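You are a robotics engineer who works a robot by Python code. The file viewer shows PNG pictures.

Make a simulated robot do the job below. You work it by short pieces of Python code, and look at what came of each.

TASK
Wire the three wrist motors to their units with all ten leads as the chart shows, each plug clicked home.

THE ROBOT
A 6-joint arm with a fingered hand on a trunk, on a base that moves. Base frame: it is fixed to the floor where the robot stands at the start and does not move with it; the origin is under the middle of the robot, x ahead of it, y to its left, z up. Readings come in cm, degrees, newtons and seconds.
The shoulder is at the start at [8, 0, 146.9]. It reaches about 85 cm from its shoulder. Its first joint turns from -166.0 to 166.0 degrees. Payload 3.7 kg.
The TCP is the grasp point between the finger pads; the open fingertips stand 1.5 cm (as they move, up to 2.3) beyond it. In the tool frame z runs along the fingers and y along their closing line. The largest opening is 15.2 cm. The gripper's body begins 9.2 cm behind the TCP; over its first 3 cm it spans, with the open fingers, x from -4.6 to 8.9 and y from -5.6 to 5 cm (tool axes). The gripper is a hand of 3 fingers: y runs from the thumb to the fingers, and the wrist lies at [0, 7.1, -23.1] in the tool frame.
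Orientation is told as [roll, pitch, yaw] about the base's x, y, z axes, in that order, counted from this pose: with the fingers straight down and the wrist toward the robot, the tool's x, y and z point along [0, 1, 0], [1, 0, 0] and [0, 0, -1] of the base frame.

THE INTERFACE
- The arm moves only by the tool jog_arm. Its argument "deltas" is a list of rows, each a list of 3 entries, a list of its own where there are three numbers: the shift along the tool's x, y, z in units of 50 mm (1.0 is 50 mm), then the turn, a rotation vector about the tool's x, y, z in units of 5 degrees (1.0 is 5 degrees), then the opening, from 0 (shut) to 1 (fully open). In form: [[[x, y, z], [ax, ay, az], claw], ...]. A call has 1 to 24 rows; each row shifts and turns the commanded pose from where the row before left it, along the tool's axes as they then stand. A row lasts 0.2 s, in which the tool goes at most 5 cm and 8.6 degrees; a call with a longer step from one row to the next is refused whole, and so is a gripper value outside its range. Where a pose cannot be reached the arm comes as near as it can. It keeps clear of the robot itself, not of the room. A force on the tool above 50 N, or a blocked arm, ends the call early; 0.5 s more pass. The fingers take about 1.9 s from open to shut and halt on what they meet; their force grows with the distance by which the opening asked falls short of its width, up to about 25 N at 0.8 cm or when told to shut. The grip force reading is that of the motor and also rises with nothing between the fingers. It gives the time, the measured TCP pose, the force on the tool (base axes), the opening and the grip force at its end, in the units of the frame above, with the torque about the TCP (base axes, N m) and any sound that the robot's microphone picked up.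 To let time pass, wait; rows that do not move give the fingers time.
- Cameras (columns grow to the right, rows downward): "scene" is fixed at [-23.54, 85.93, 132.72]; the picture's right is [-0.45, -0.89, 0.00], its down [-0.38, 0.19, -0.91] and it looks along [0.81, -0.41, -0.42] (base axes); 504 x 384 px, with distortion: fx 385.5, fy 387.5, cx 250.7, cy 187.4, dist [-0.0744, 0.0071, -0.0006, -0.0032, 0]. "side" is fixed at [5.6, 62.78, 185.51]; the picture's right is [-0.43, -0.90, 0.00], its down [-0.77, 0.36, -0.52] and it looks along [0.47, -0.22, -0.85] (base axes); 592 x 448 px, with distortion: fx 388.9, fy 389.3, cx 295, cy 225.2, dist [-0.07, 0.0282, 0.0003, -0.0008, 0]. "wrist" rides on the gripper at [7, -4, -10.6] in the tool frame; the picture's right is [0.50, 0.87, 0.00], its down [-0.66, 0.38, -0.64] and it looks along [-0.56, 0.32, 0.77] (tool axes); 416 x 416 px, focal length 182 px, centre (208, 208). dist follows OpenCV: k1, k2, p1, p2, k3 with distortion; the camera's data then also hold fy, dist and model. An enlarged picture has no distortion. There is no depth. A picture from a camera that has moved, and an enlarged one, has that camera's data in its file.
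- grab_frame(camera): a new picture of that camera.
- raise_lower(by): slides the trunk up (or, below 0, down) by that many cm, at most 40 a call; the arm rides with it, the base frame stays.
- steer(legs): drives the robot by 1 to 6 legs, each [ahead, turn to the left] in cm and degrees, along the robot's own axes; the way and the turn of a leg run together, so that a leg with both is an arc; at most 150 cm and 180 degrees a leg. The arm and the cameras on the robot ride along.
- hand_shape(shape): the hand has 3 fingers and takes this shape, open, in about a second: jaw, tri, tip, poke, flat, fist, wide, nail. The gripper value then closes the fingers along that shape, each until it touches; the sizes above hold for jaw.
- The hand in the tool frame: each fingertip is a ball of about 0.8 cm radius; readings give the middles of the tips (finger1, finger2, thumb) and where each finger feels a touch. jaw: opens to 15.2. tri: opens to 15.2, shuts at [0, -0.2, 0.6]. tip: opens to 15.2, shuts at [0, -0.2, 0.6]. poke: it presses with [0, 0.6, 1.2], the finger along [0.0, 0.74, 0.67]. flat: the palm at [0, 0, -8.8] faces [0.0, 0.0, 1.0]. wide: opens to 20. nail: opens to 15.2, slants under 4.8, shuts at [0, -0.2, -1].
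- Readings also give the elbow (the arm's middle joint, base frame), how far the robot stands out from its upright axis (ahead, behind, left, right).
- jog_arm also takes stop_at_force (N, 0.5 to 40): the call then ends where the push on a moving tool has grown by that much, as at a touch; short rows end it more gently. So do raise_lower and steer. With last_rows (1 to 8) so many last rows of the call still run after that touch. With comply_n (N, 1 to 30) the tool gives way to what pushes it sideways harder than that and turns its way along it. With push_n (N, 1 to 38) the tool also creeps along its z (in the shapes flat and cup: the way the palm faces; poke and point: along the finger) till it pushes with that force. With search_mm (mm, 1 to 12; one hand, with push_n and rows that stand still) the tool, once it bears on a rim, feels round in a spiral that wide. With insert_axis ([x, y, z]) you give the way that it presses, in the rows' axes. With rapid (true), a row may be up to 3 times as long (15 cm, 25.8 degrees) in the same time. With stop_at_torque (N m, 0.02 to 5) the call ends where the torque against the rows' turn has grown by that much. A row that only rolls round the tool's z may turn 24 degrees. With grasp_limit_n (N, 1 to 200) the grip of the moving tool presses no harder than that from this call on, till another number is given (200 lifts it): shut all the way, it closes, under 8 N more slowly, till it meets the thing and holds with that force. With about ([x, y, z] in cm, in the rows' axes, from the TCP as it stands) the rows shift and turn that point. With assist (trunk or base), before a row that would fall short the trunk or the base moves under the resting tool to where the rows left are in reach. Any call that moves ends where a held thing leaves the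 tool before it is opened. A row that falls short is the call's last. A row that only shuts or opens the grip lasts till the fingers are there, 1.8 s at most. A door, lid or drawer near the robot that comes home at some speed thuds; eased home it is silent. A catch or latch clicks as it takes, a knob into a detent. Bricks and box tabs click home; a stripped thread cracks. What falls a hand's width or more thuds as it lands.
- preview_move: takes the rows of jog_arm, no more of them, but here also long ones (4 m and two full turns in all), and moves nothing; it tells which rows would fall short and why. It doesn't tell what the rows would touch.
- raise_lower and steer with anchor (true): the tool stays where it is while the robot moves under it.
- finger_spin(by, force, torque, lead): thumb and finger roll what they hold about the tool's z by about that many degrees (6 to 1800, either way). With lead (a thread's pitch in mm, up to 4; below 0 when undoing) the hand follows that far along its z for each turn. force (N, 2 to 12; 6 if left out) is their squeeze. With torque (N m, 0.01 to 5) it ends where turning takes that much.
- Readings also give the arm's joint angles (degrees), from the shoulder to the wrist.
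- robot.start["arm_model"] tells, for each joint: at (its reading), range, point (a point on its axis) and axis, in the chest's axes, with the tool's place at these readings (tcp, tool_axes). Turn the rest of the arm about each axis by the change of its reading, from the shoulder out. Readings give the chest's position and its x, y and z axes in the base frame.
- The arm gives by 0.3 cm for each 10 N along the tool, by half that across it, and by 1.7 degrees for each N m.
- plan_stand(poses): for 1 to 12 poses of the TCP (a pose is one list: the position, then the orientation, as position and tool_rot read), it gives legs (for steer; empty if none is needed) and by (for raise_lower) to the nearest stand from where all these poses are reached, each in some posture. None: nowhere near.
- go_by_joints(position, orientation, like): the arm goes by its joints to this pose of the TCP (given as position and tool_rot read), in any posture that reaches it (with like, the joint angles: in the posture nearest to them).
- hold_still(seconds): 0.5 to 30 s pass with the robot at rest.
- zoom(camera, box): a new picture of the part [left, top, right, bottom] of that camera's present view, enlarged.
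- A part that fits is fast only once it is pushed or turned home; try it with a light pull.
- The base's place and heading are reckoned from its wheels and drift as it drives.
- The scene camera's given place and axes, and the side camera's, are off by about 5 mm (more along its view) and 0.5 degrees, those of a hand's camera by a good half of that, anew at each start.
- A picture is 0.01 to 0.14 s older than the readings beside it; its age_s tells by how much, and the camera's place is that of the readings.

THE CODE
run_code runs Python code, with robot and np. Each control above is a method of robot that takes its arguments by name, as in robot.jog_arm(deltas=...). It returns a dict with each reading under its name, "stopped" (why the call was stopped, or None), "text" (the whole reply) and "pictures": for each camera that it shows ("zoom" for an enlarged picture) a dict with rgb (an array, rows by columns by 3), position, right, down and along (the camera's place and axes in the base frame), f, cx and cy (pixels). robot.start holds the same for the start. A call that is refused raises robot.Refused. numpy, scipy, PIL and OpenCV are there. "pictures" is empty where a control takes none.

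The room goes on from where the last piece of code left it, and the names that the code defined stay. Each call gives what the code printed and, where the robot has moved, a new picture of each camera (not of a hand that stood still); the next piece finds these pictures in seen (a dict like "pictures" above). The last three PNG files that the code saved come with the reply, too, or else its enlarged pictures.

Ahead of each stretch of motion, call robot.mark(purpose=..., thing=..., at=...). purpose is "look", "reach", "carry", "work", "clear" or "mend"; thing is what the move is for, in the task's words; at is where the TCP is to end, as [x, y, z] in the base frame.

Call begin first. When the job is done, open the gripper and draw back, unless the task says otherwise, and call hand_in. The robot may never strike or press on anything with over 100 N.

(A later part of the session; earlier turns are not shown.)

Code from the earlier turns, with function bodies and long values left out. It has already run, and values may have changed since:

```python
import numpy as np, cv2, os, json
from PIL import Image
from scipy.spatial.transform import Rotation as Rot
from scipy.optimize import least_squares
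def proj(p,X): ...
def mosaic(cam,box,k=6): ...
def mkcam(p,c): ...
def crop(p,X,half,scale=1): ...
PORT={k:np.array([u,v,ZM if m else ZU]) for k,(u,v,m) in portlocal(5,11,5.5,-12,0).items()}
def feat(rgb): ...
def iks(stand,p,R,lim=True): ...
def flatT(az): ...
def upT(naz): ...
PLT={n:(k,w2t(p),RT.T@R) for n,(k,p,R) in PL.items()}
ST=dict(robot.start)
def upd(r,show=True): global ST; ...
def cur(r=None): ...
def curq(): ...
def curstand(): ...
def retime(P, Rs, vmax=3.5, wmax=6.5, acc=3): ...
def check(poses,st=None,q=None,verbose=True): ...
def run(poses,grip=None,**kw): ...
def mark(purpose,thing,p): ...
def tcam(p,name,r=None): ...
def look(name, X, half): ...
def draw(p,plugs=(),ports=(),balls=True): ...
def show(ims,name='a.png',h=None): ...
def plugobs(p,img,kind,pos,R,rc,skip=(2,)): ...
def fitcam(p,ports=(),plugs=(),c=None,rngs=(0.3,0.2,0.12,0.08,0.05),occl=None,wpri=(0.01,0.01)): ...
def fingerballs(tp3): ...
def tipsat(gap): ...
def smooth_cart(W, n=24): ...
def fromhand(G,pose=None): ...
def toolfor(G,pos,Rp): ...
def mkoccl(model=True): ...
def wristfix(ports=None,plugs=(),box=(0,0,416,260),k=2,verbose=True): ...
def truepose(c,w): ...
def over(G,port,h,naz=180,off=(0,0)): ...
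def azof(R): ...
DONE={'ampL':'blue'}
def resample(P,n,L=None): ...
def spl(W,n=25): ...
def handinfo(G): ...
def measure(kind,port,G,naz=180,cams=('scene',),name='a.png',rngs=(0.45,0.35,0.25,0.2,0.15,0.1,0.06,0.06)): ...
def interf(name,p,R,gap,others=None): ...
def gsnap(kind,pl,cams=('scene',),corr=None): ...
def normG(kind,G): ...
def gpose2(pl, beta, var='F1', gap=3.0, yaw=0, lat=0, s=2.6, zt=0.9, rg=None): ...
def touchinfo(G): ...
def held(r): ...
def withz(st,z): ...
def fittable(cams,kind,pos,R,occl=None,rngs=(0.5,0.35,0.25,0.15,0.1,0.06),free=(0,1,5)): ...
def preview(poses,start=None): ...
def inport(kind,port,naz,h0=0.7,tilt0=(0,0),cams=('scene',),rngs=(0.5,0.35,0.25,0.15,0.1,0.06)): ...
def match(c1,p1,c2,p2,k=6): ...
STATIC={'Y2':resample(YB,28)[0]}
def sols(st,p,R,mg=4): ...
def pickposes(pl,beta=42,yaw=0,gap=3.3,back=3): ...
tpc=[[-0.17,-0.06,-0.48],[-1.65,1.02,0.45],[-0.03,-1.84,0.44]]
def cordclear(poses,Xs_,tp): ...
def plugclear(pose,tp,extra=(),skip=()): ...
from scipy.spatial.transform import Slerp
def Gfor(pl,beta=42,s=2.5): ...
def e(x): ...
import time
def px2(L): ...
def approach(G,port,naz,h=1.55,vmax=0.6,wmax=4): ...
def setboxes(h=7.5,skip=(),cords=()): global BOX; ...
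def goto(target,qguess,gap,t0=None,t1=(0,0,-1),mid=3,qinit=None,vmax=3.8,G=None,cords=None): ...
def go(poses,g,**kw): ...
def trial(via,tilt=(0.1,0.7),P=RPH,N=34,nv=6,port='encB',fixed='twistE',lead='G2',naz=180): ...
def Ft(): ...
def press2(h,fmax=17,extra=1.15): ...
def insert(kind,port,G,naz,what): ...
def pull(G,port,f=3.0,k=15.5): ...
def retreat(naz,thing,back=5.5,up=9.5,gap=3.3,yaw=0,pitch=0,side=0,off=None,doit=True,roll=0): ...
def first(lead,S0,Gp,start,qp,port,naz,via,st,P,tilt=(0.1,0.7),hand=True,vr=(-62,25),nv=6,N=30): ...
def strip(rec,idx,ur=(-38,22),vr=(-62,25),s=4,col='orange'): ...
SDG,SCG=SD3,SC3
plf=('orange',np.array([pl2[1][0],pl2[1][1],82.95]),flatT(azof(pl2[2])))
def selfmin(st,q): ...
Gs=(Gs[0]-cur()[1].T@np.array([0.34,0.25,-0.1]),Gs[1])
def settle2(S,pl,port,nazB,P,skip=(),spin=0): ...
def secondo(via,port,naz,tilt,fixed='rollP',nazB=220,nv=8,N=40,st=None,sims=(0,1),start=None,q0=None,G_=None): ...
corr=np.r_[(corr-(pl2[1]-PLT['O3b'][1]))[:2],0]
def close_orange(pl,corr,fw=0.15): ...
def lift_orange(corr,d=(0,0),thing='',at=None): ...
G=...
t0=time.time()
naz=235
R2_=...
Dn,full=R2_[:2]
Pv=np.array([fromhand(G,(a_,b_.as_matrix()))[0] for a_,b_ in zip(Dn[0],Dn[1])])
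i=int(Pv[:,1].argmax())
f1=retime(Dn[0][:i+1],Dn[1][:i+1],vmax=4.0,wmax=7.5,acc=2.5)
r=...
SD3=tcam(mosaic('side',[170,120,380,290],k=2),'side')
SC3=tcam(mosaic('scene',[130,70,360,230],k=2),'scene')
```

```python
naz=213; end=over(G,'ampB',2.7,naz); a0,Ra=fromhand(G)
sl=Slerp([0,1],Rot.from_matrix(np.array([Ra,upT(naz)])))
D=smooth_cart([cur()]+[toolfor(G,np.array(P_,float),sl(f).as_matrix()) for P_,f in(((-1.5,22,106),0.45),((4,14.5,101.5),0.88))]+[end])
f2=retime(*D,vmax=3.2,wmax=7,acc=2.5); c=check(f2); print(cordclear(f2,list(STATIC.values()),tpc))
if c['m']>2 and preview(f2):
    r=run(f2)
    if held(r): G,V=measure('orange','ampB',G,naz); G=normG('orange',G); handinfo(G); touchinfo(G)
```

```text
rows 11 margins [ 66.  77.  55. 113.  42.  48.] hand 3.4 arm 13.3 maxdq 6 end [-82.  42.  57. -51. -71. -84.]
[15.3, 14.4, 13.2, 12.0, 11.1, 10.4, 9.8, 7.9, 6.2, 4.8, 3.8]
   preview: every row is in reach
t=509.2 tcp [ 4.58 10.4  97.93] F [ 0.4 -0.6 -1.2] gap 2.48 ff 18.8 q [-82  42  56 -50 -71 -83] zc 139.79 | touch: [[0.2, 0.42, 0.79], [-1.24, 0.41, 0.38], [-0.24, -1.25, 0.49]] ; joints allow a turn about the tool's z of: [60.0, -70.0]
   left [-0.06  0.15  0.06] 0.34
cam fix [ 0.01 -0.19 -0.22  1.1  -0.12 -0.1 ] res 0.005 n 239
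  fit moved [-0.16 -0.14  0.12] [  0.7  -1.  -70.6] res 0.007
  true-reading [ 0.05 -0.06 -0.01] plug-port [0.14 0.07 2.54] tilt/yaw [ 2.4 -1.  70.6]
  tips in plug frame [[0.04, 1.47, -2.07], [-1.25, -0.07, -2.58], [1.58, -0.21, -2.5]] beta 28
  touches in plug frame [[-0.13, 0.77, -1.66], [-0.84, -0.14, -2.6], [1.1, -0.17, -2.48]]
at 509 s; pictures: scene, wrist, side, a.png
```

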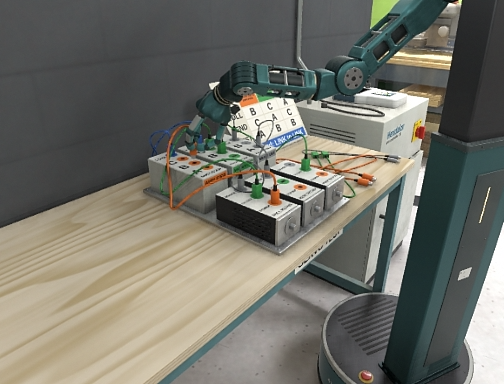

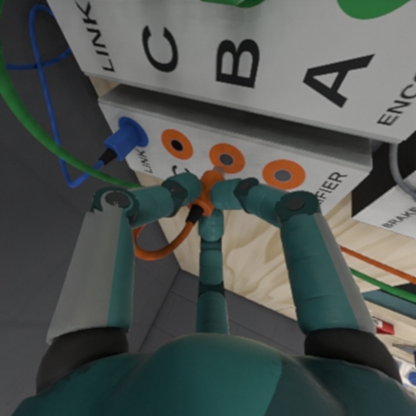

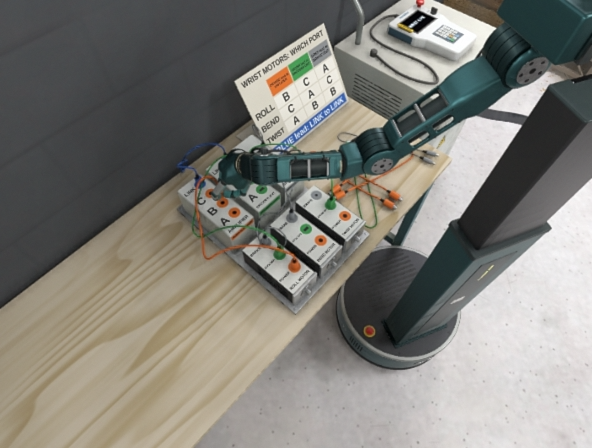

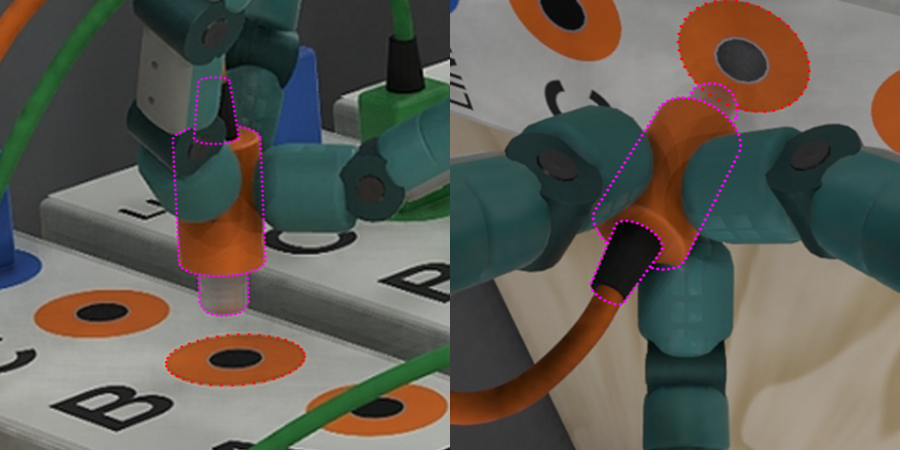

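```python
def insert_orange(G,port,naz,what):
    mark('carry',what+': into the hole',over(G,port,0,naz)[0])
    if not approach(G,port,naz): return False
    mark('work','press '+what+' home',over(G,port,0,naz)[0])
    r=run([over(G,port,h,naz) for h in [1.4,1.2,1.05,0.9,0.75,0.6,0.45]],grip=0.,stop_at_force=3.5,grasp_limit_n=200); d=fromhand(G)[0]-PORT[port]; print('   plug-port',d.round(2))
    if d[2]>1.05: print('RIM?'); return False
    ok=press2(d[2]); h=(fromhand(G)[0]-PORT[port])[2]; print(ok,round(h,2))
    inport('orange',port,naz,max(0,h),rngs=(0.3,0.25,0.15,0.1,0.06)); return ok
ok=insert_orange(G,'ampB',naz,'the orange ROLL plug at amplifier port B')
if ok: mark('work','light pull on the orange ROLL plug at amplifier port B',cur()[0]+[0,0,0.2]); r=pull(G,'ampB')
```

```text
rows 3 margins [ 81.  80.  45. 109.  44.  90.] hand 1.7 arm 11.9 maxdq 5 end [-83.  44.  47. -55. -68. -77.]
t=510.1 tcp [ 4.48 10.57 97.  ] F [ 0.7 -0.1  0.1] gap 2.48 ff 19.5 q [-83  44  51 -54 -70 -81] zc 139.79 | touch: [[0.18, 0.48, 0.65], [-1.23, 0.37, 0.44], [-0.25, -1.32, 0.35]] ; joints allow a turn about the tool's z of: [40.0, -70.0]
   left [-0.07 -0.12 -0.04] 0.21
t=512.2 tcp [ 4.29 10.42 96.14] F [-0.9 -0.5  0. ] gap 2.48 ff 25.0 q [-83  44  50 -54 -70 -79] zc 139.79 | touch: [[0.3, 0.17, 0.75], [-1.22, 0.34, 0.39], [-0.17, -1.36, 0.38]] ; joints allow a turn about the tool's z of: [30.0, -70.0] ; stopped in row 7: the force on the tool changed by as much as was asked; the commanded pose now lies on the row's line, as far along as the tool got
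   left [ 0.12  0.03 -0.28] 0.27
   plug-port [-0.11 -0.03  0.73]
t=514.7 tcp [ 4.19 10.44 95.23] F [-1.3 -1.4 13.3] gap 2.6 ff 24.8 q [-83  44  46 -55 -67 -76] zc 139.73 | touch: [[0.22, 0.23, 0.78], [-1.19, 0.36, 0.29], [-0.18, -1.29, 0.4]] ; joints allow a turn about the tool's z of: [30.0, -70.0] ; heard: snap
   left [ 0.1  -0.02 -0.97] 0.69
True -0.17
cam fix [-0.01  0.04 -0.23  0.42 -0.12 -0.09] res 0.005 n 175
  h 0.00 tilt [ 0.3 -1.1] off [-0.01 -0.04] top leans [-0.02 -0.01] res 0.007 true-reading [ 0.02  0.09 -0.15]
t=516.2 tcp [ 4.21 10.44 95.38] F [0.4 1.6 2.4] gap 2.53 ff 24.6 q [-83  44  47 -55 -69 -77] zc 139.65 | touch: [[0.19, 0.26, 0.85], [-1.21, 0.38, 0.28], [-0.26, -1.33, 0.37]] ; joints allow a turn about the tool's z of: [30.0, -70.0]
   left [-0.02 -0.    0.9 ] 0.89
   pull -2.4 N, hand rose 0.15 of 1.05
at 516 s; pictures: scene, wrist, side, a.png
```

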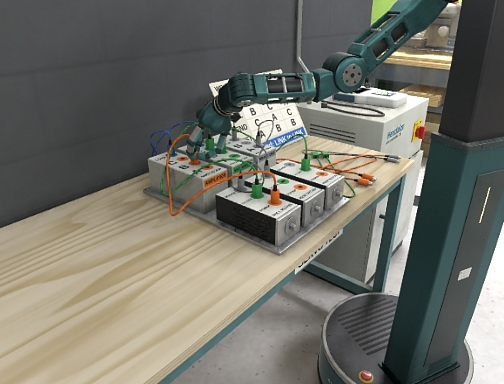

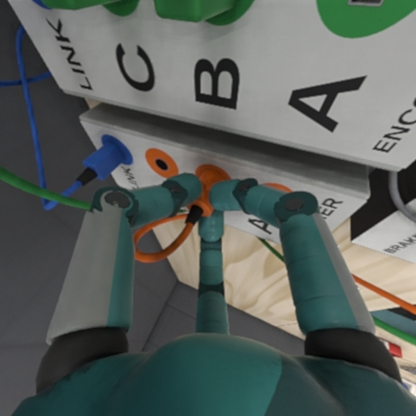

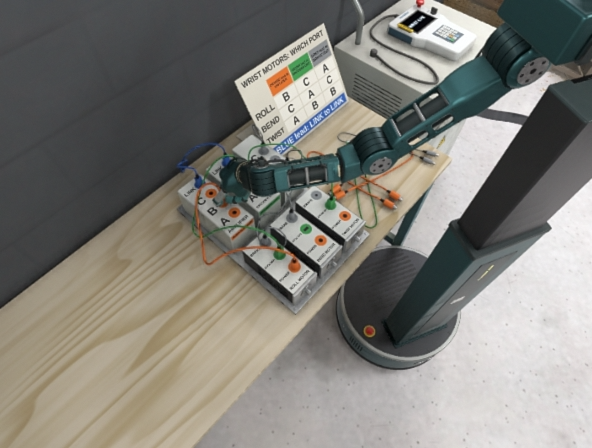

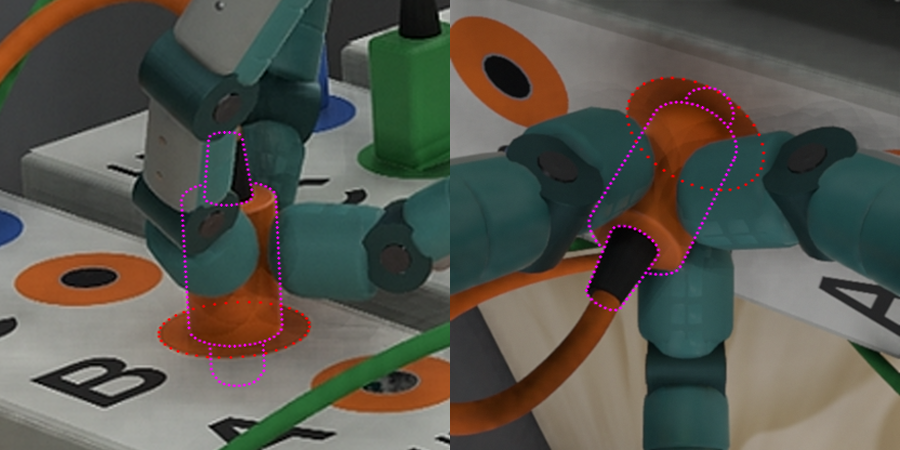

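```python
r=pull(G,'ampB',k=11.5)
DONE['ampB']='orange'
SD3=tcam(mosaic('side',[170,135,300,270],k=4),'side'); SC3=tcam(mosaic('scene',[135,85,290,220],k=4),'scene'); show([SD3['rgb'],SC3['rgb']],h=650)
Pp,Rr=cur(); print((fingerballs(ST['fingertips'])[[0,6,11,12,18,23,24,30,35],:3]@Rr.T+Pp).round(1),'cam',(Pp+Rr@np.array([7,-4,-10.6])).round(1))
```

```text
t=517.1 tcp [ 4.36 10.34 95.44] F [-0.1 -0.4 -7.8] gap 2.52 ff 24.7 q [-83  44  48 -54 -69 -78] zc 139.68 | touch: [[0.14, 0.25, 0.76], [-1.15, 0.41, 0.35], [-0.24, -1.28, 0.42]] ; joints allow a turn about the tool's z of: [30.0, -70.0]
   left [-0.15  0.17  0.41] 0.44
   pull 7.8 N, hand rose 0.06 of 0.47
[[  3.5   9.9  95.2]
 [ -0.    7.5  96.6]
 [ -2.4   5.9 102. ]
 [  4.2  12.2  95.7]
 [  2.6  13.9  99.5]
 [  0.3  12.  104.9]
 [  6.1   9.4  95.7]
 [  6.7   7.2  99.6]
 [  4.3   5.9 104.8]] cam [ 1.10e+00 -1.00e-01  1.03e+02]
at 517 s; pictures: scene, wrist, side, a.png
```

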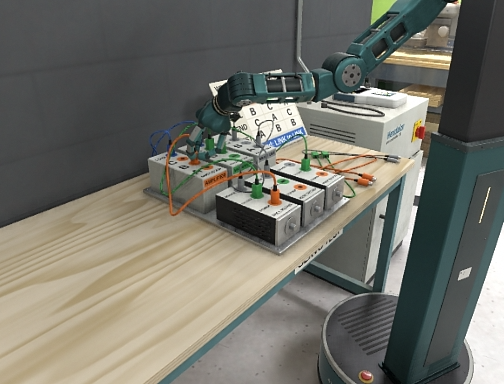

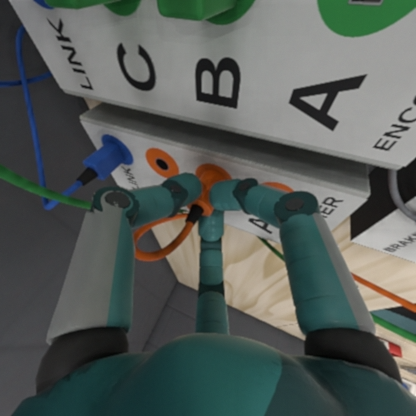

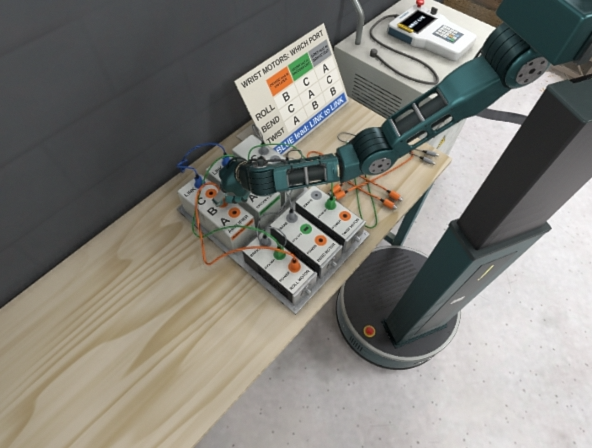

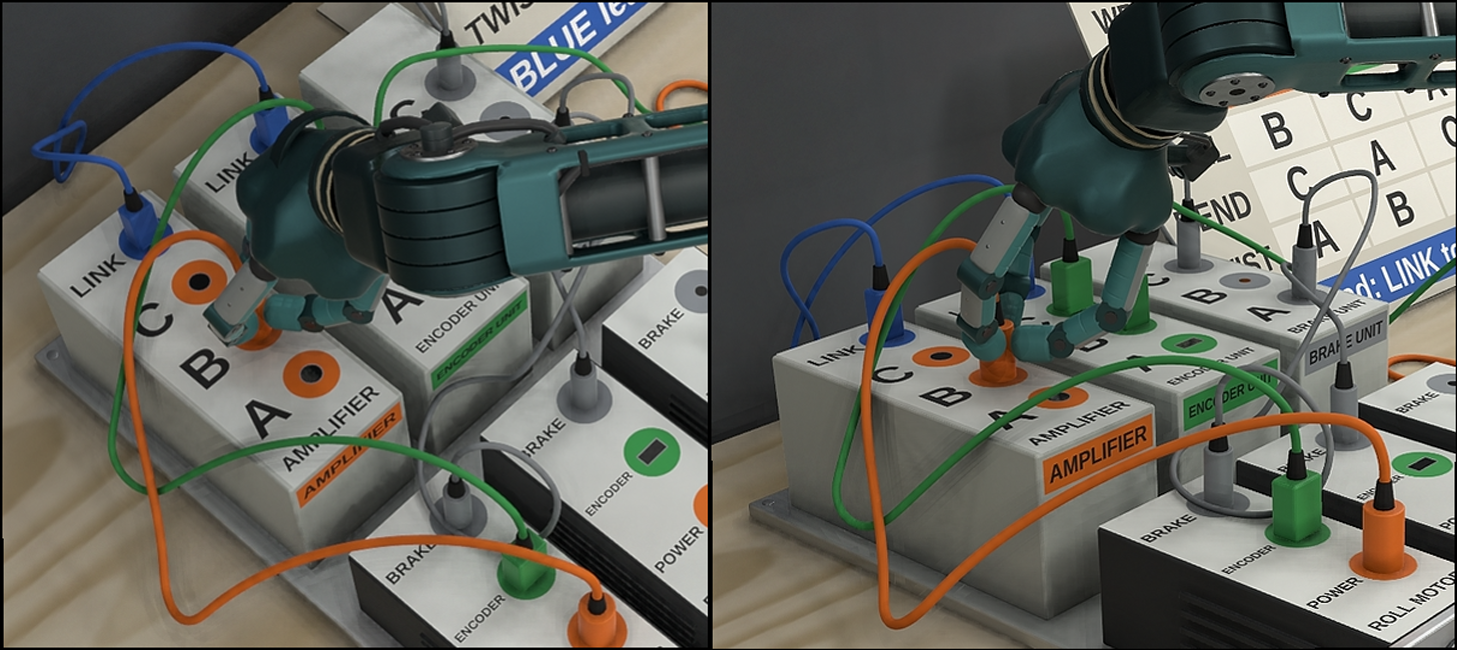

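```python
r=retreat(naz,'let go of the orange plug at amplifier port B',back=6,up=11,off=np.array([0,0,-0.5]))
pos,Rp,dc_=inport('orange','ampB',naz,0.05,rngs=(0.3,0.25,0.15,0.1,0.06))
```

```text
rows 7 margins [ 78.  83.  53. 111.  24.  70.] hand 3.4 arm 12.4 maxdq 9 end [ -86.   36.   87.  -51.  -91. -102.]
   self 7.5 plugs 0.4
   preview: every row is in reach
t=519.3 tcp [ -0.7    7.01 106.28] F [-0.2  0.1  0.4] gap 3.28 ff 0.0 q [ -86   36   86  -51  -90 -101] zc 139.63 | joints allow a turn about the tool's z of: [40.0, -60.0]
   left [ 0.03  0.06 -0.34] 0.49
cam fix [ 0.15 -0.05 -0.22  0.32 -0.01 -0.08] res 0.010 n 356
  h 0.07 tilt [-1.   2.3] off [ 0.01 -0.  ] top leans [0.04 0.02] res 0.010 true-reading [ 0.16 -0.02 -0.17]
at 519 s; pictures: scene, wrist, side, a.png
```

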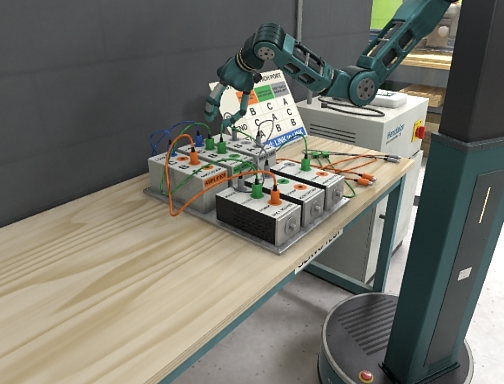

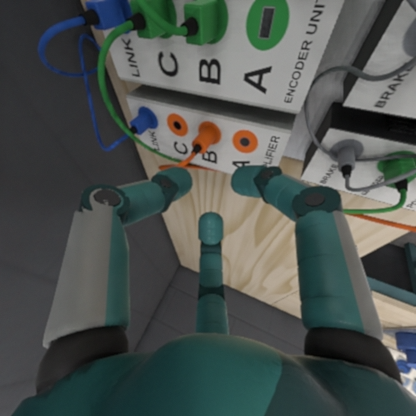

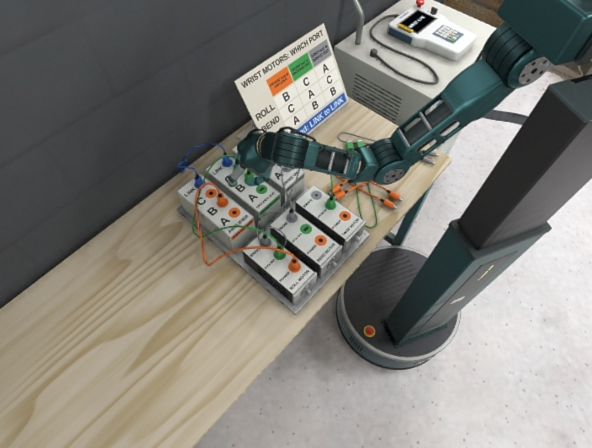

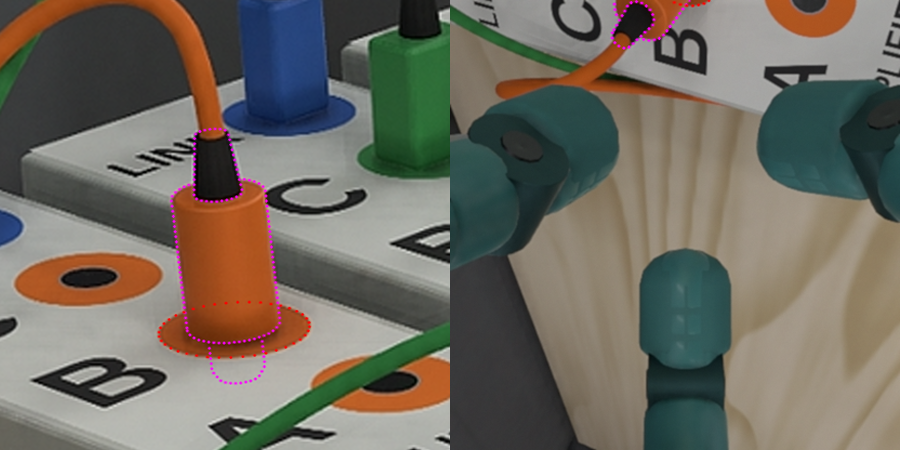

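```python
def seat(port,cams=('scene','side')):
    kind=DONE[port]; X=PORT[port]+[0,0,2]; V={cm:crop(look(cm,X,6),X,90,2) for cm in cams}
    def pose(x):
        R=Rot.from_rotvec([x[1],x[2],0]).as_matrix()@upT(180); return PORT[port]-R[:,2]*x[0]+[x[3],x[4],0],R
    x=np.zeros(5); x[0]=0.05; F={k:feat(p['rgb']) for k,p in V.items()}; oc=mkoccl()
    for rc in (0.3,0.22,0.15,0.1,0.06):
        pos,R=pose(x); O=[]
        for k,p in V.items():
            for X_,T,N,W_ in plugobs(p,F[k],kind,pos,R,rc,skip=()):
                ok=~oc(p,X_)&(X_[:,2]>PORT[port][2]-0.05) if len(X_) else np.ones(0,bool); O.append((p,(X_[ok]-pos)@R,T[ok],N[ok],W_[ok]))
        def rr(y):
            p2,R2=pose(y); return np.concatenate([((proj(p,L@R2.T+p2)-T)*N).sum(1)*W_ for p,L,T,N,W_ in O if len(L)]+[y[3:]*1.5,(y[:3]-x[:3])*0.02])
        f=least_squares(rr,x,loss='cauchy',f_scale=max(0.015,rc*0.2)); x=f.x
    pos,R=pose(x); im=draw(V[cams[0]],[(kind,pos,R)],[],False); cv2.putText(im,'%s %.2f'%(port,x[0]),(5,20),0,0.7,(255,255,0),2)
    return x[0],np.degrees(np.hypot(x[1],x[2])),np.median(np.abs(f.fun)),im
def checkall(cams=('scene',),name='a.png'):
    ims=[]
    for n in DONE:
        h,t,e,im=seat(n,cams); print('%7s %-6s h %.2f tilt %.1f res %.3f'%(n,DONE[n],h,t,e)); ims.append(cv2.resize(im,(240,240),interpolation=cv2.INTER_AREA))
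    while len(ims)%6: ims.append(np.zeros_like(ims[0]))
    Image.fromarray(np.vstack([np.hstack(ims[i:i+6]) for i in range(0,len(ims),6)])).save(name)
checkall()
```

```text
ampL blue   h 0.04 tilt 1.0 res 0.012
   encL blue   h 0.04 tilt 1.0 res 0.009
  bendB grey   h 0.03 tilt 3.1 res 0.005
   brkC grey   h -0.04 tilt 1.3 res 0.009
  rollB grey   h 0.33 tilt 8.4 res 0.007
   brkA grey   h 0.14 tilt 3.7 res 0.009
   encC green  h -0.04 tilt 1.5 res 0.010
  rollE green  h -0.01 tilt 1.2 res 0.009
 twistE green  h 0.03 tilt 0.6 res 0.007
   encB green  h -0.01 tilt 2.4 res 0.008
  rollP orange h -0.07 tilt 2.4 res 0.005
   ampB orange h 0.03 tilt 3.7 res 0.004
at 519 s; pictures: a.png
```

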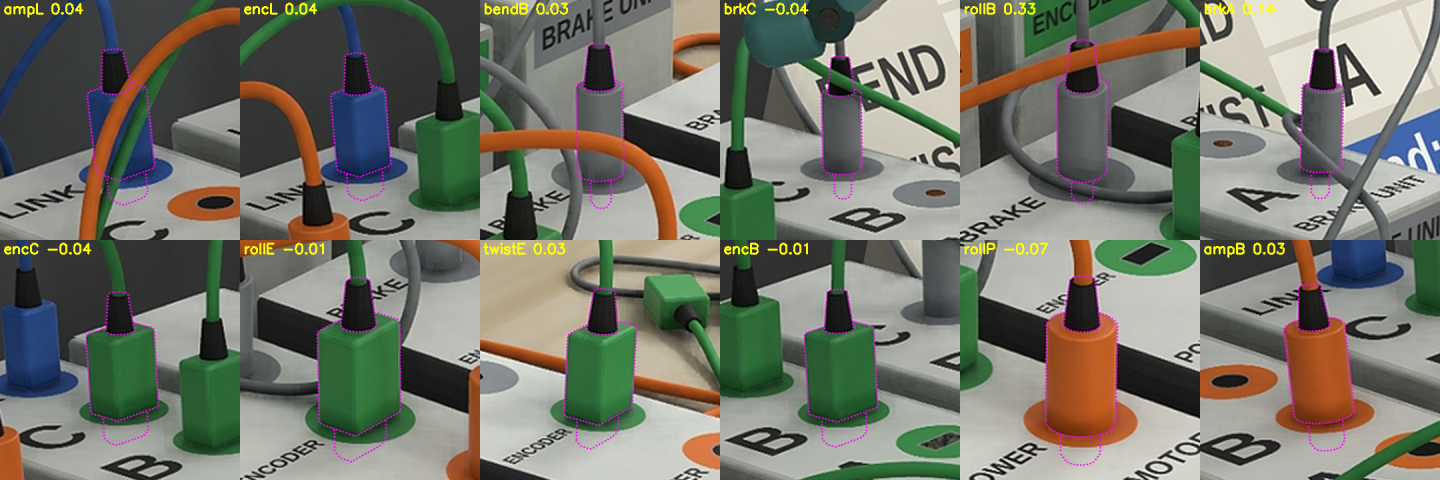

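```python
ims=[]
for n in('rollB','brkA','bendB'):
    for cams in(('scene','side'),('side','scene')):
        h,t,e,im=seat(n,cams); print(n,round(h,2),round(t,1),round(e,3)); ims.append(im)
show(ims,h=270)
w=tcam(mosaic('wrist',[290,100,416,220],k=4),'wrist'); Image.fromarray(w['rgb']).save('b.png')
```

```text
rollB 0.01 1.0 0.008
rollB 0.01 1.0 0.007
brkA 0.14 3.6 0.01
brkA 0.14 3.4 0.009
bendB 0.05 2.7 0.008
bendB 0.05 2.8 0.007
at 519 s; pictures: a.png, b.png
```

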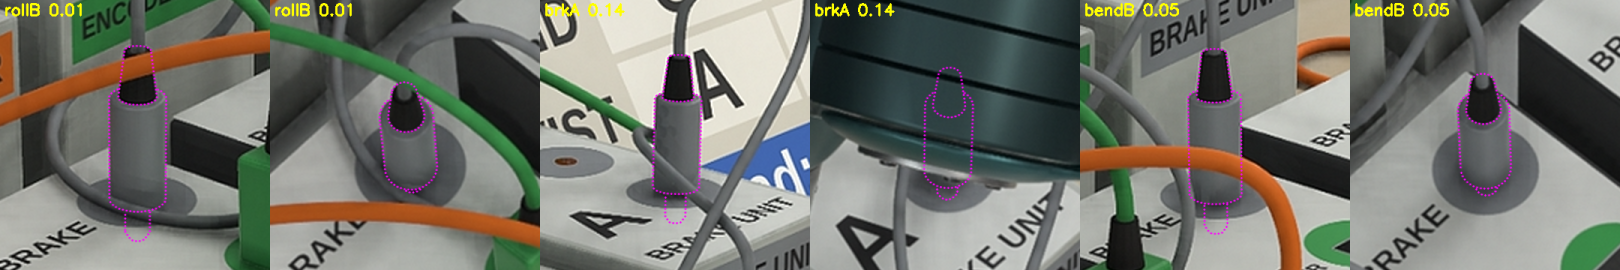

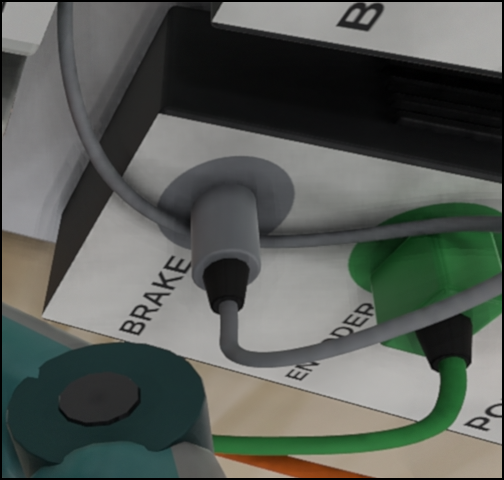

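```python
k1=SDG['rgb'].shape[0]/650; k2=SCG['rgb'].shape[0]/650; x0=int(SDG['rgb'].shape[1]/k1)
pa=np.array([(122,362),(122,290),(135,228),(190,203),(280,193),(360,197),(420,210),(455,245)])*k1
pb=(np.array([(902,285),(903,225),(910,186),(935,186),(1000,222),(1080,265),(1150,300)])-[x0,0])*k2
X1=match(SDG,pa[:-1],SCG,pb); print(X1[::4].round(1).tolist())
pa=np.array([(663,532),(668,460),(660,385),(630,330),(580,300),(530,293),(495,285)])*k1
pb=(np.array([(1551,410),(1549,340),(1530,285),(1490,267),(1440,285),(1380,335),(1325,392)])-[x0,0])*k2
X2=match(SDG,pa,SCG,pb); print(X2[::4].round(1).tolist())
st=curstand(); GY=Gfor(PLT['Y3b'],40,2.5)
for z in(139.6,143.6,147):
    s=withz(st,z); print(z,'pY3b',[q.round().tolist() for q in sols(s,*pickposes(PLT['Y3b'],beta=40)[0])][:1])
    for port,nz in(('brkB',(215,228)),('twistB',(225,240,255))):
        for naz in nz: 
            S_=[q for q in iks(s,*over(GY,port,0,naz)) if q[4]<0]; print('   ',port,naz,[(q.round().astype(int).tolist(),selfmin(s,q)) for q in S_][:1])
```

```text
[[5.7, -0.7, 97.3], [6.6, -1.8, 98.4], [7.6, -2.9, 99.6], [8.5, -4.6, 100.0], [9.0, -7.0, 98.9], [9.2, -9.4, 97.4], [9.2, -12.1, 95.7], [8.9, -14.4, 94.3], [8.4, -16.3, 93.0], [7.7, -18.3, 91.7]]
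[[-17.5, -11.0, 94.6], [-17.5, -10.8, 96.4], [-16.2, -12.5, 97.3], [-13.9, -14.9, 97.7], [-11.5, -16.5, 97.5], [-9.0, -17.6, 96.5], [-6.6, -18.6, 94.8], [-4.4, -19.3, 92.9], [-2.2, -20.0, 90.7], [0.2, -21.0, 88.4]]
139.6 pY3b []
    brkB 215 [([-63, 4, 105, -44, -55, -98], 7.5)]
    brkB 228 [([-54, 3, 106, -22, -44, -120], 7.5)]
    twistB 225 [([-83, -19, 120, -55, -58, -83], 6.6)]
    twistB 240 [([-67, -22, 122, -27, -36, -114], 3.8)]
    twistB 255 [([-51, -19, 120, 23, -36, -167], 2.6)]
143.6 pY3b [[-3.0, 2.0, 78.0, -43.0, -82.0, -163.0]]
    brkB 215 [([-63, 3, 97, -49, -49, -90], 7.5)]
    brkB 228 [([-54, 2, 98, -26, -36, -115], 7.5)]
    twistB 225 [([-83, -19, 111, -60, -53, -74], 6.6)]
    twistB 240 [([-67, -21, 113, -34, -29, -106], 3.9)]
    twistB 255 []
147 pY3b [[-3.0, 5.0, 67.0, -44.0, -76.0, -157.0]]
    brkB 215 [([-63, 3, 89, -54, -44, -82], 7.5)]
    brkB 228 [([-54, 2, 90, -32, -30, -108], 7.5)]
    twistB 225 [([-83, -18, 103, -65, -50, -66], 6.6)]
    twistB 240 [([-67, -20, 105, -43, -23, -96], 4.1)]
    twistB 255 []
at 519 s; pictures: none, as the robot has not moved
```

```python
STATIC['G2']=resample(np.vstack([[[5,0,97.4],[5.3,-0.3,99.5],[6.5,-2.3,100.8]],X1[12:],[[6.5,-21,88],[3.5,-22,86.5]],X2[::-1]]),40)[0]
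STATIC['O3']=resample(spl(np.array([[5,11,97.5],[5,12.5,100.5],[3.5,17,100.5],[0,21.5,96],[-4,25.5,89],[-7,27,85.5],[-11,24.5,89.5],[-15,20,95],[-20,14.5,98.5],[-22.6,11.6,97],[-23,11,94.5]],float)),40)[0]
plY=('grey',np.array([PLT['Y3b'][1][0]-0.1,PLT['Y3b'][1][1]+0.15,82.68]),flatT(azof(PLT['Y3b'][2])))
pg,Rg=gpose2(plY,41,gap=2.7,s=2.5); print(interf('Y3b',pg,Rg,2.7))
mark('reach','first plug of the grey TWIST lead',pg)
r=upd(robot.raise_lower(by=6.4))
hov=(pg-1.0*plY[2][:,2]+[0,0,2.8],Rg)
poses,c=goto(hov,[-3,5,70,-44,-80,-160],2.7,t0=(-0.2,-0.9,0.0),t1=(-0.4,-0.1,-0.9),mid=4.5,vmax=4.4)
print(cordclear(poses,list(STATIC.values()),tipsat(3.1)))
```

```text
{'Y3a': [-0.56, -0.9], 'Y3b': [0.12, 0.5]}
t=520.7 tcp [ -0.59   7.   112.59] F [ 0.2  0.2 -0.3] gap 3.28 ff 0.0 q [ -86   36   86  -51  -90 -101] zc 146.08 | 
  rows 21 margins [ 78.  69.  52. 103.   9.   6.] hand 7.5 arm 14.2 maxdq 8 end [  -4.    3.   79.  -42.  -83. -163.]
   [[-1, 6, 113], [-2, -5, 111], [-2, -17, 107], [-3, -28, 102], [-8, -39, 98], [-16, -49, 95], [-24, -56, 89]]
   finger clearance 4.39 self 7.5
[13.0, 12.7, 12.0, 11.5, 9.3, 7.1, 4.9, 4.9, 6.0, 7.5, 9.6, 11.0, 13.4, 15.0, 16.1, 16.8, 18.2, 20.5, 23.5, 25.2, 26.0]
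at 521 s; pictures: scene, wrist, side
```

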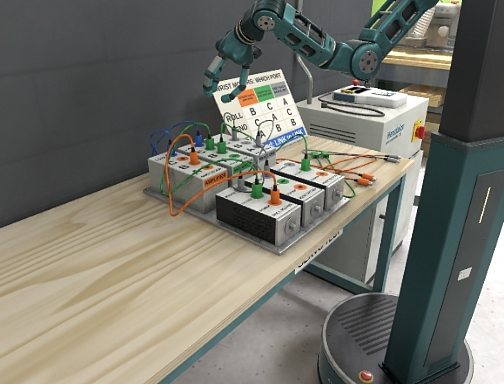

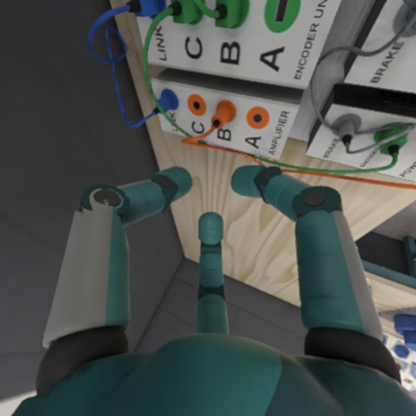

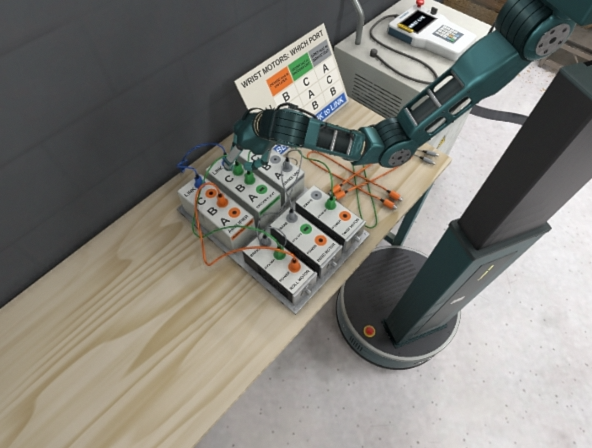

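```python
if preview(poses):
    r=go(poses,2.7/15.2)
    SD4=tcam(mosaic('side',[330,120,450,200],k=6),'side'); SC4=tcam(mosaic('scene',[355,135,410,180],k=6),'scene'); ims=[]
    for nm in('Y3a','Y3b'):
        pl=PLT[nm]; pl2,e_=fittable([crop(SC4,pl[1],80),crop(SD4,pl[1],80)],'grey',np.array([pl[1][0],pl[1][1],82.68]),flatT(azof(pl[2])),occl=mkoccl()); print(nm,pl2[1].round(2),round(azof(pl2[2]),1),round(e_,3)); PLT[nm]=pl2
        ims+=[draw(crop(SC4,pl[1],70,2),[pl2],[],False),draw(crop(SD4,pl[1],70,2),[pl2],[],False)]
    show(ims,'b.png',h=300)
    c,wc=wristfix(ports=[],plugs=[PLT[k] for k in('Y3a','Y3b','O1a','O1b')],box=(100,90,320,330),k=3)
    pt_,Rt_=truepose(c,wc); corr=pt_-cur()[0]; print(corr.round(2))
    Image.fromarray(draw(wc,[PLT[k] for k in('O1a','O1b','Y3a','Y3b')],[],False)).save('a.png'); Image.fromarray(SD4['rgb']).save('c.png')
```

```text
preview: every row is in reach
t=525.3 tcp [-25.42 -56.03  86.77] F [-0.2  0.2 -0.9] gap 2.58 ff 0.1 q [  -4    3   79  -42  -84 -163] zc 146.08 | joints allow a turn about the tool's z of: [80.0, 0.0]
   left [-0.21 -0.09  0.02] 0.24
Y3a [-29.62 -52.85  82.68] -170.5 0.021
Y3b [-28.57 -56.93  82.68] -158.7 0.025
cam fix [ 0.21 -0.08 -0.94 -0.1   4.45 -0.73] res 0.017 n 259
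[-0.46 -0.   -0.4 ]
at 525 s; pictures: scene, wrist, side, b.png, a.png, c.png
```

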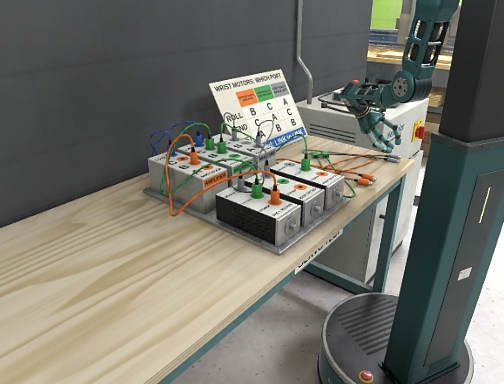

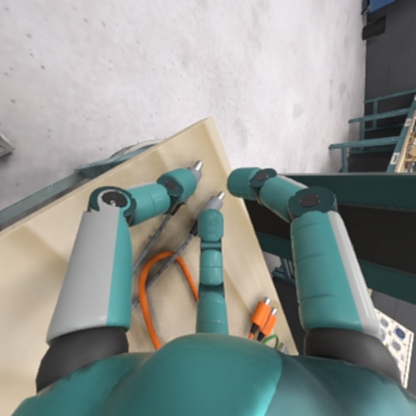

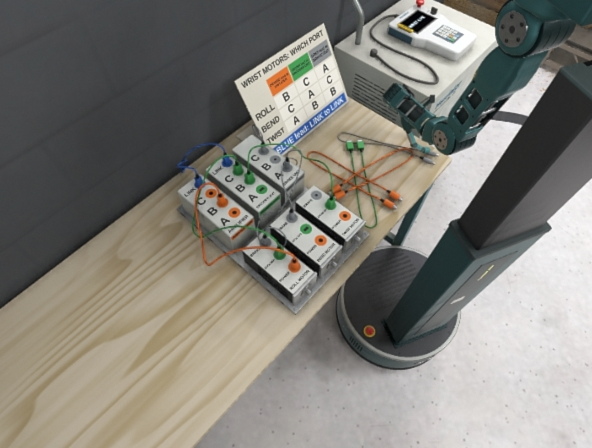

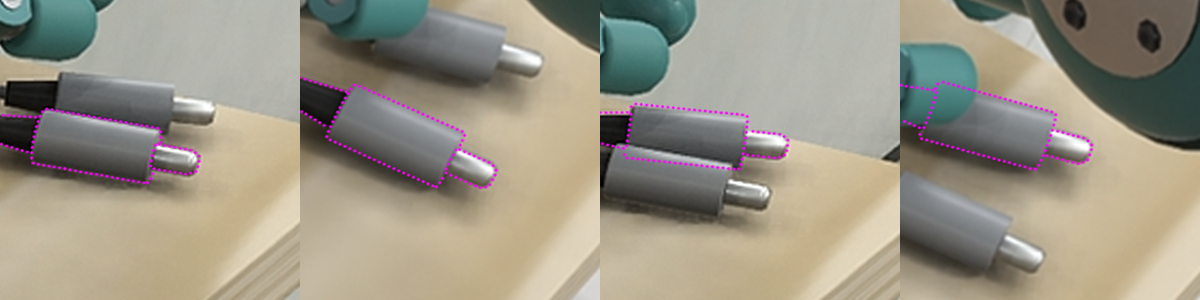

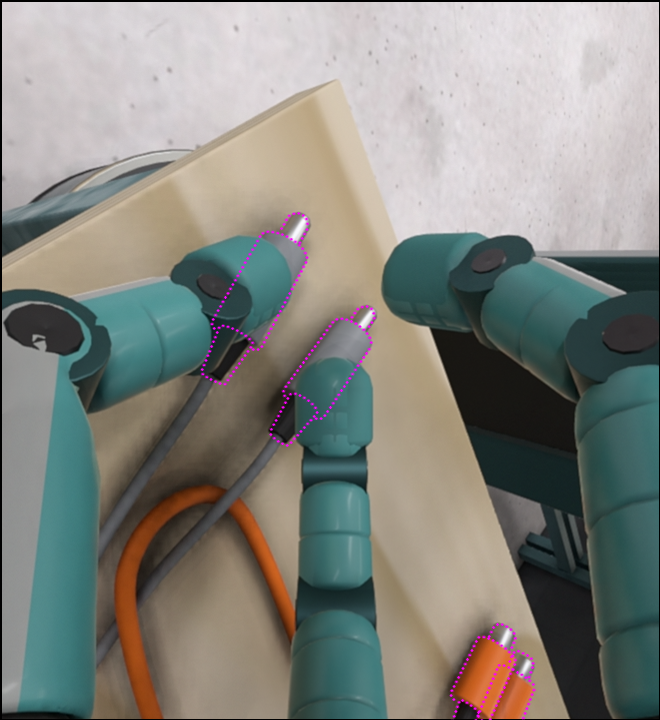

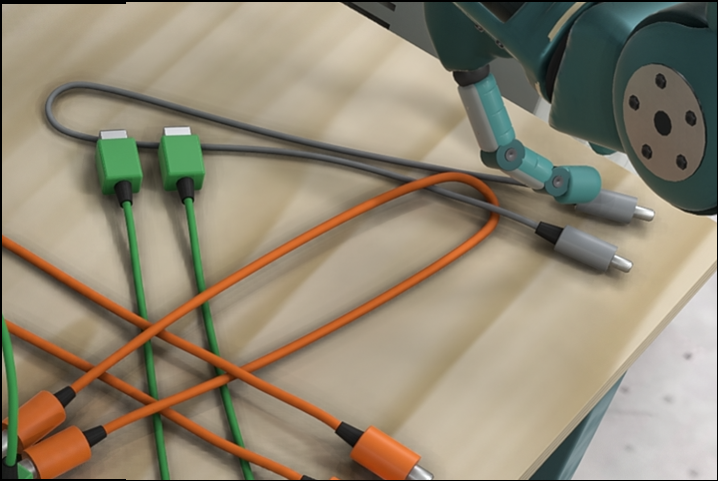

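```python
def wfix(plugs,ports=(),box=(100,90,320,330),k=3,wp=(0.05,0.5)):
    raw=mosaic('wrist',list(box),k=k); w=tcam(raw,'wrist')
    c,e,ob=fitcam(w,list(ports),plugs,rngs=(0.5,0.4,0.3,0.2,0.12,0.08,0.05),occl=mkoccl(),wpri=wp); wc=mkcam(w,c)
    corr=truepose(c,wc)[0]-cur()[0]; print('cam fix',c.round(2),'res %.3f n %d'%(e,len(ob[0])),'corr',corr.round(2)); return wc,corr
wc,corr=wfix([PLT['Y3a'],PLT['O1a']])
for nm,az in(('Y3b',-165),('Y3a',-170)):
    pl=PLT[nm]; pl2,e_=fittable([wc,crop(SC4,pl[1],80),crop(SD4,pl[1],80)],'grey',pl[1],flatT(az),occl=mkoccl(),rngs=(0.3,0.2,0.12,0.08,0.05),free=(0,1,2,3,4,5)); print(nm,pl2[1].round(2),round(azof(pl2[2]),1),pl2[2][2,2].round(2),round(e_,3)); PLT[nm]=pl2
wc,corr=wfix([PLT['Y3a'],PLT['Y3b'],PLT['O1a']])
show([draw(wc,[PLT[k] for k in('O1a','Y3a','Y3b')],[],False),draw(crop(SC4,PLT['Y3b'][1],70,2),[PLT['Y3b']],[],False),draw(crop(SD4,PLT['Y3b'][1],70,2),[PLT['Y3b']],[],False)],h=560)
```

```text
cam fix [ 0.3  -0.05 -0.08  0.01  0.    0.08] res 0.013 n 106 corr [ 0.29 -0.06 -0.08]
Y3b [-28.54 -57.07  82.56] -159.5 0.0 0.014
Y3a [-29.61 -52.91  82.64] -169.3 -0.02 0.011
cam fix [-0.31 -0.2   0.27 -0.47  0.    0.14] res 0.015 n 162 corr [-0.32 -0.29  0.22]
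at 525 s; pictures: a.png
```

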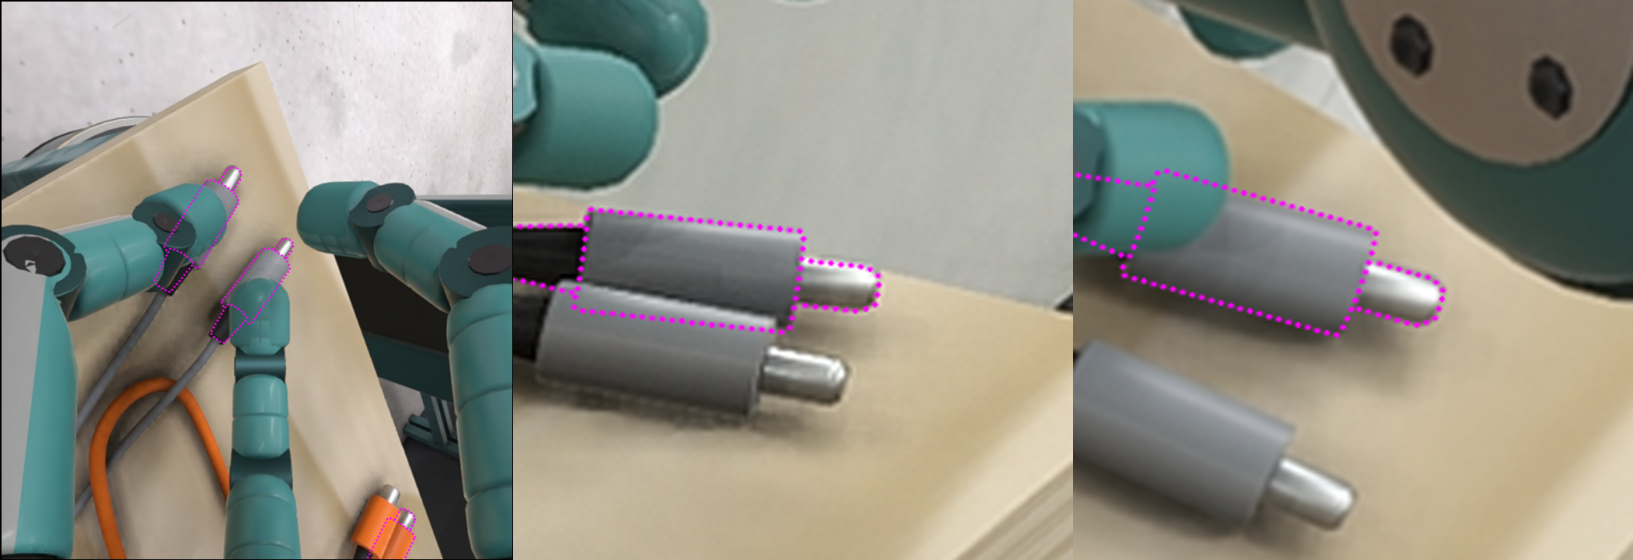

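```python
import inspect
print(cur(),curq(),curstand())
```

```text
(array([-25.4170102 , -56.03299389,  86.77014311]), array([[-0.46311156, -0.48347131, -0.7428211 ],
       [-0.59968899,  0.78806146, -0.13904048],
       [ 0.65261076,  0.38107038, -0.65489279]])) [  -4.1    2.9   78.7  -42.   -83.6 -163.2] (np.float64(-47.09494371763016), np.float64(-31.718362518480294), np.float64(-26.894478973616586), np.float64(145.83014311498437))
at 525 s; pictures: none, as the robot has not moved
```

```python
from PIL import Image
for c in ['scene','side','wrist']:
    r=robot.grab_frame(camera=c); im=r['pictures'][c]['rgb']
    Image.fromarray(im).resize((im.shape[1]*2,im.shape[0]*2),Image.LANCZOS).save(f'v_{c}.png')
```

```text
at 525 s; pictures: v_scene.png, v_side.png, v_wrist.png
```

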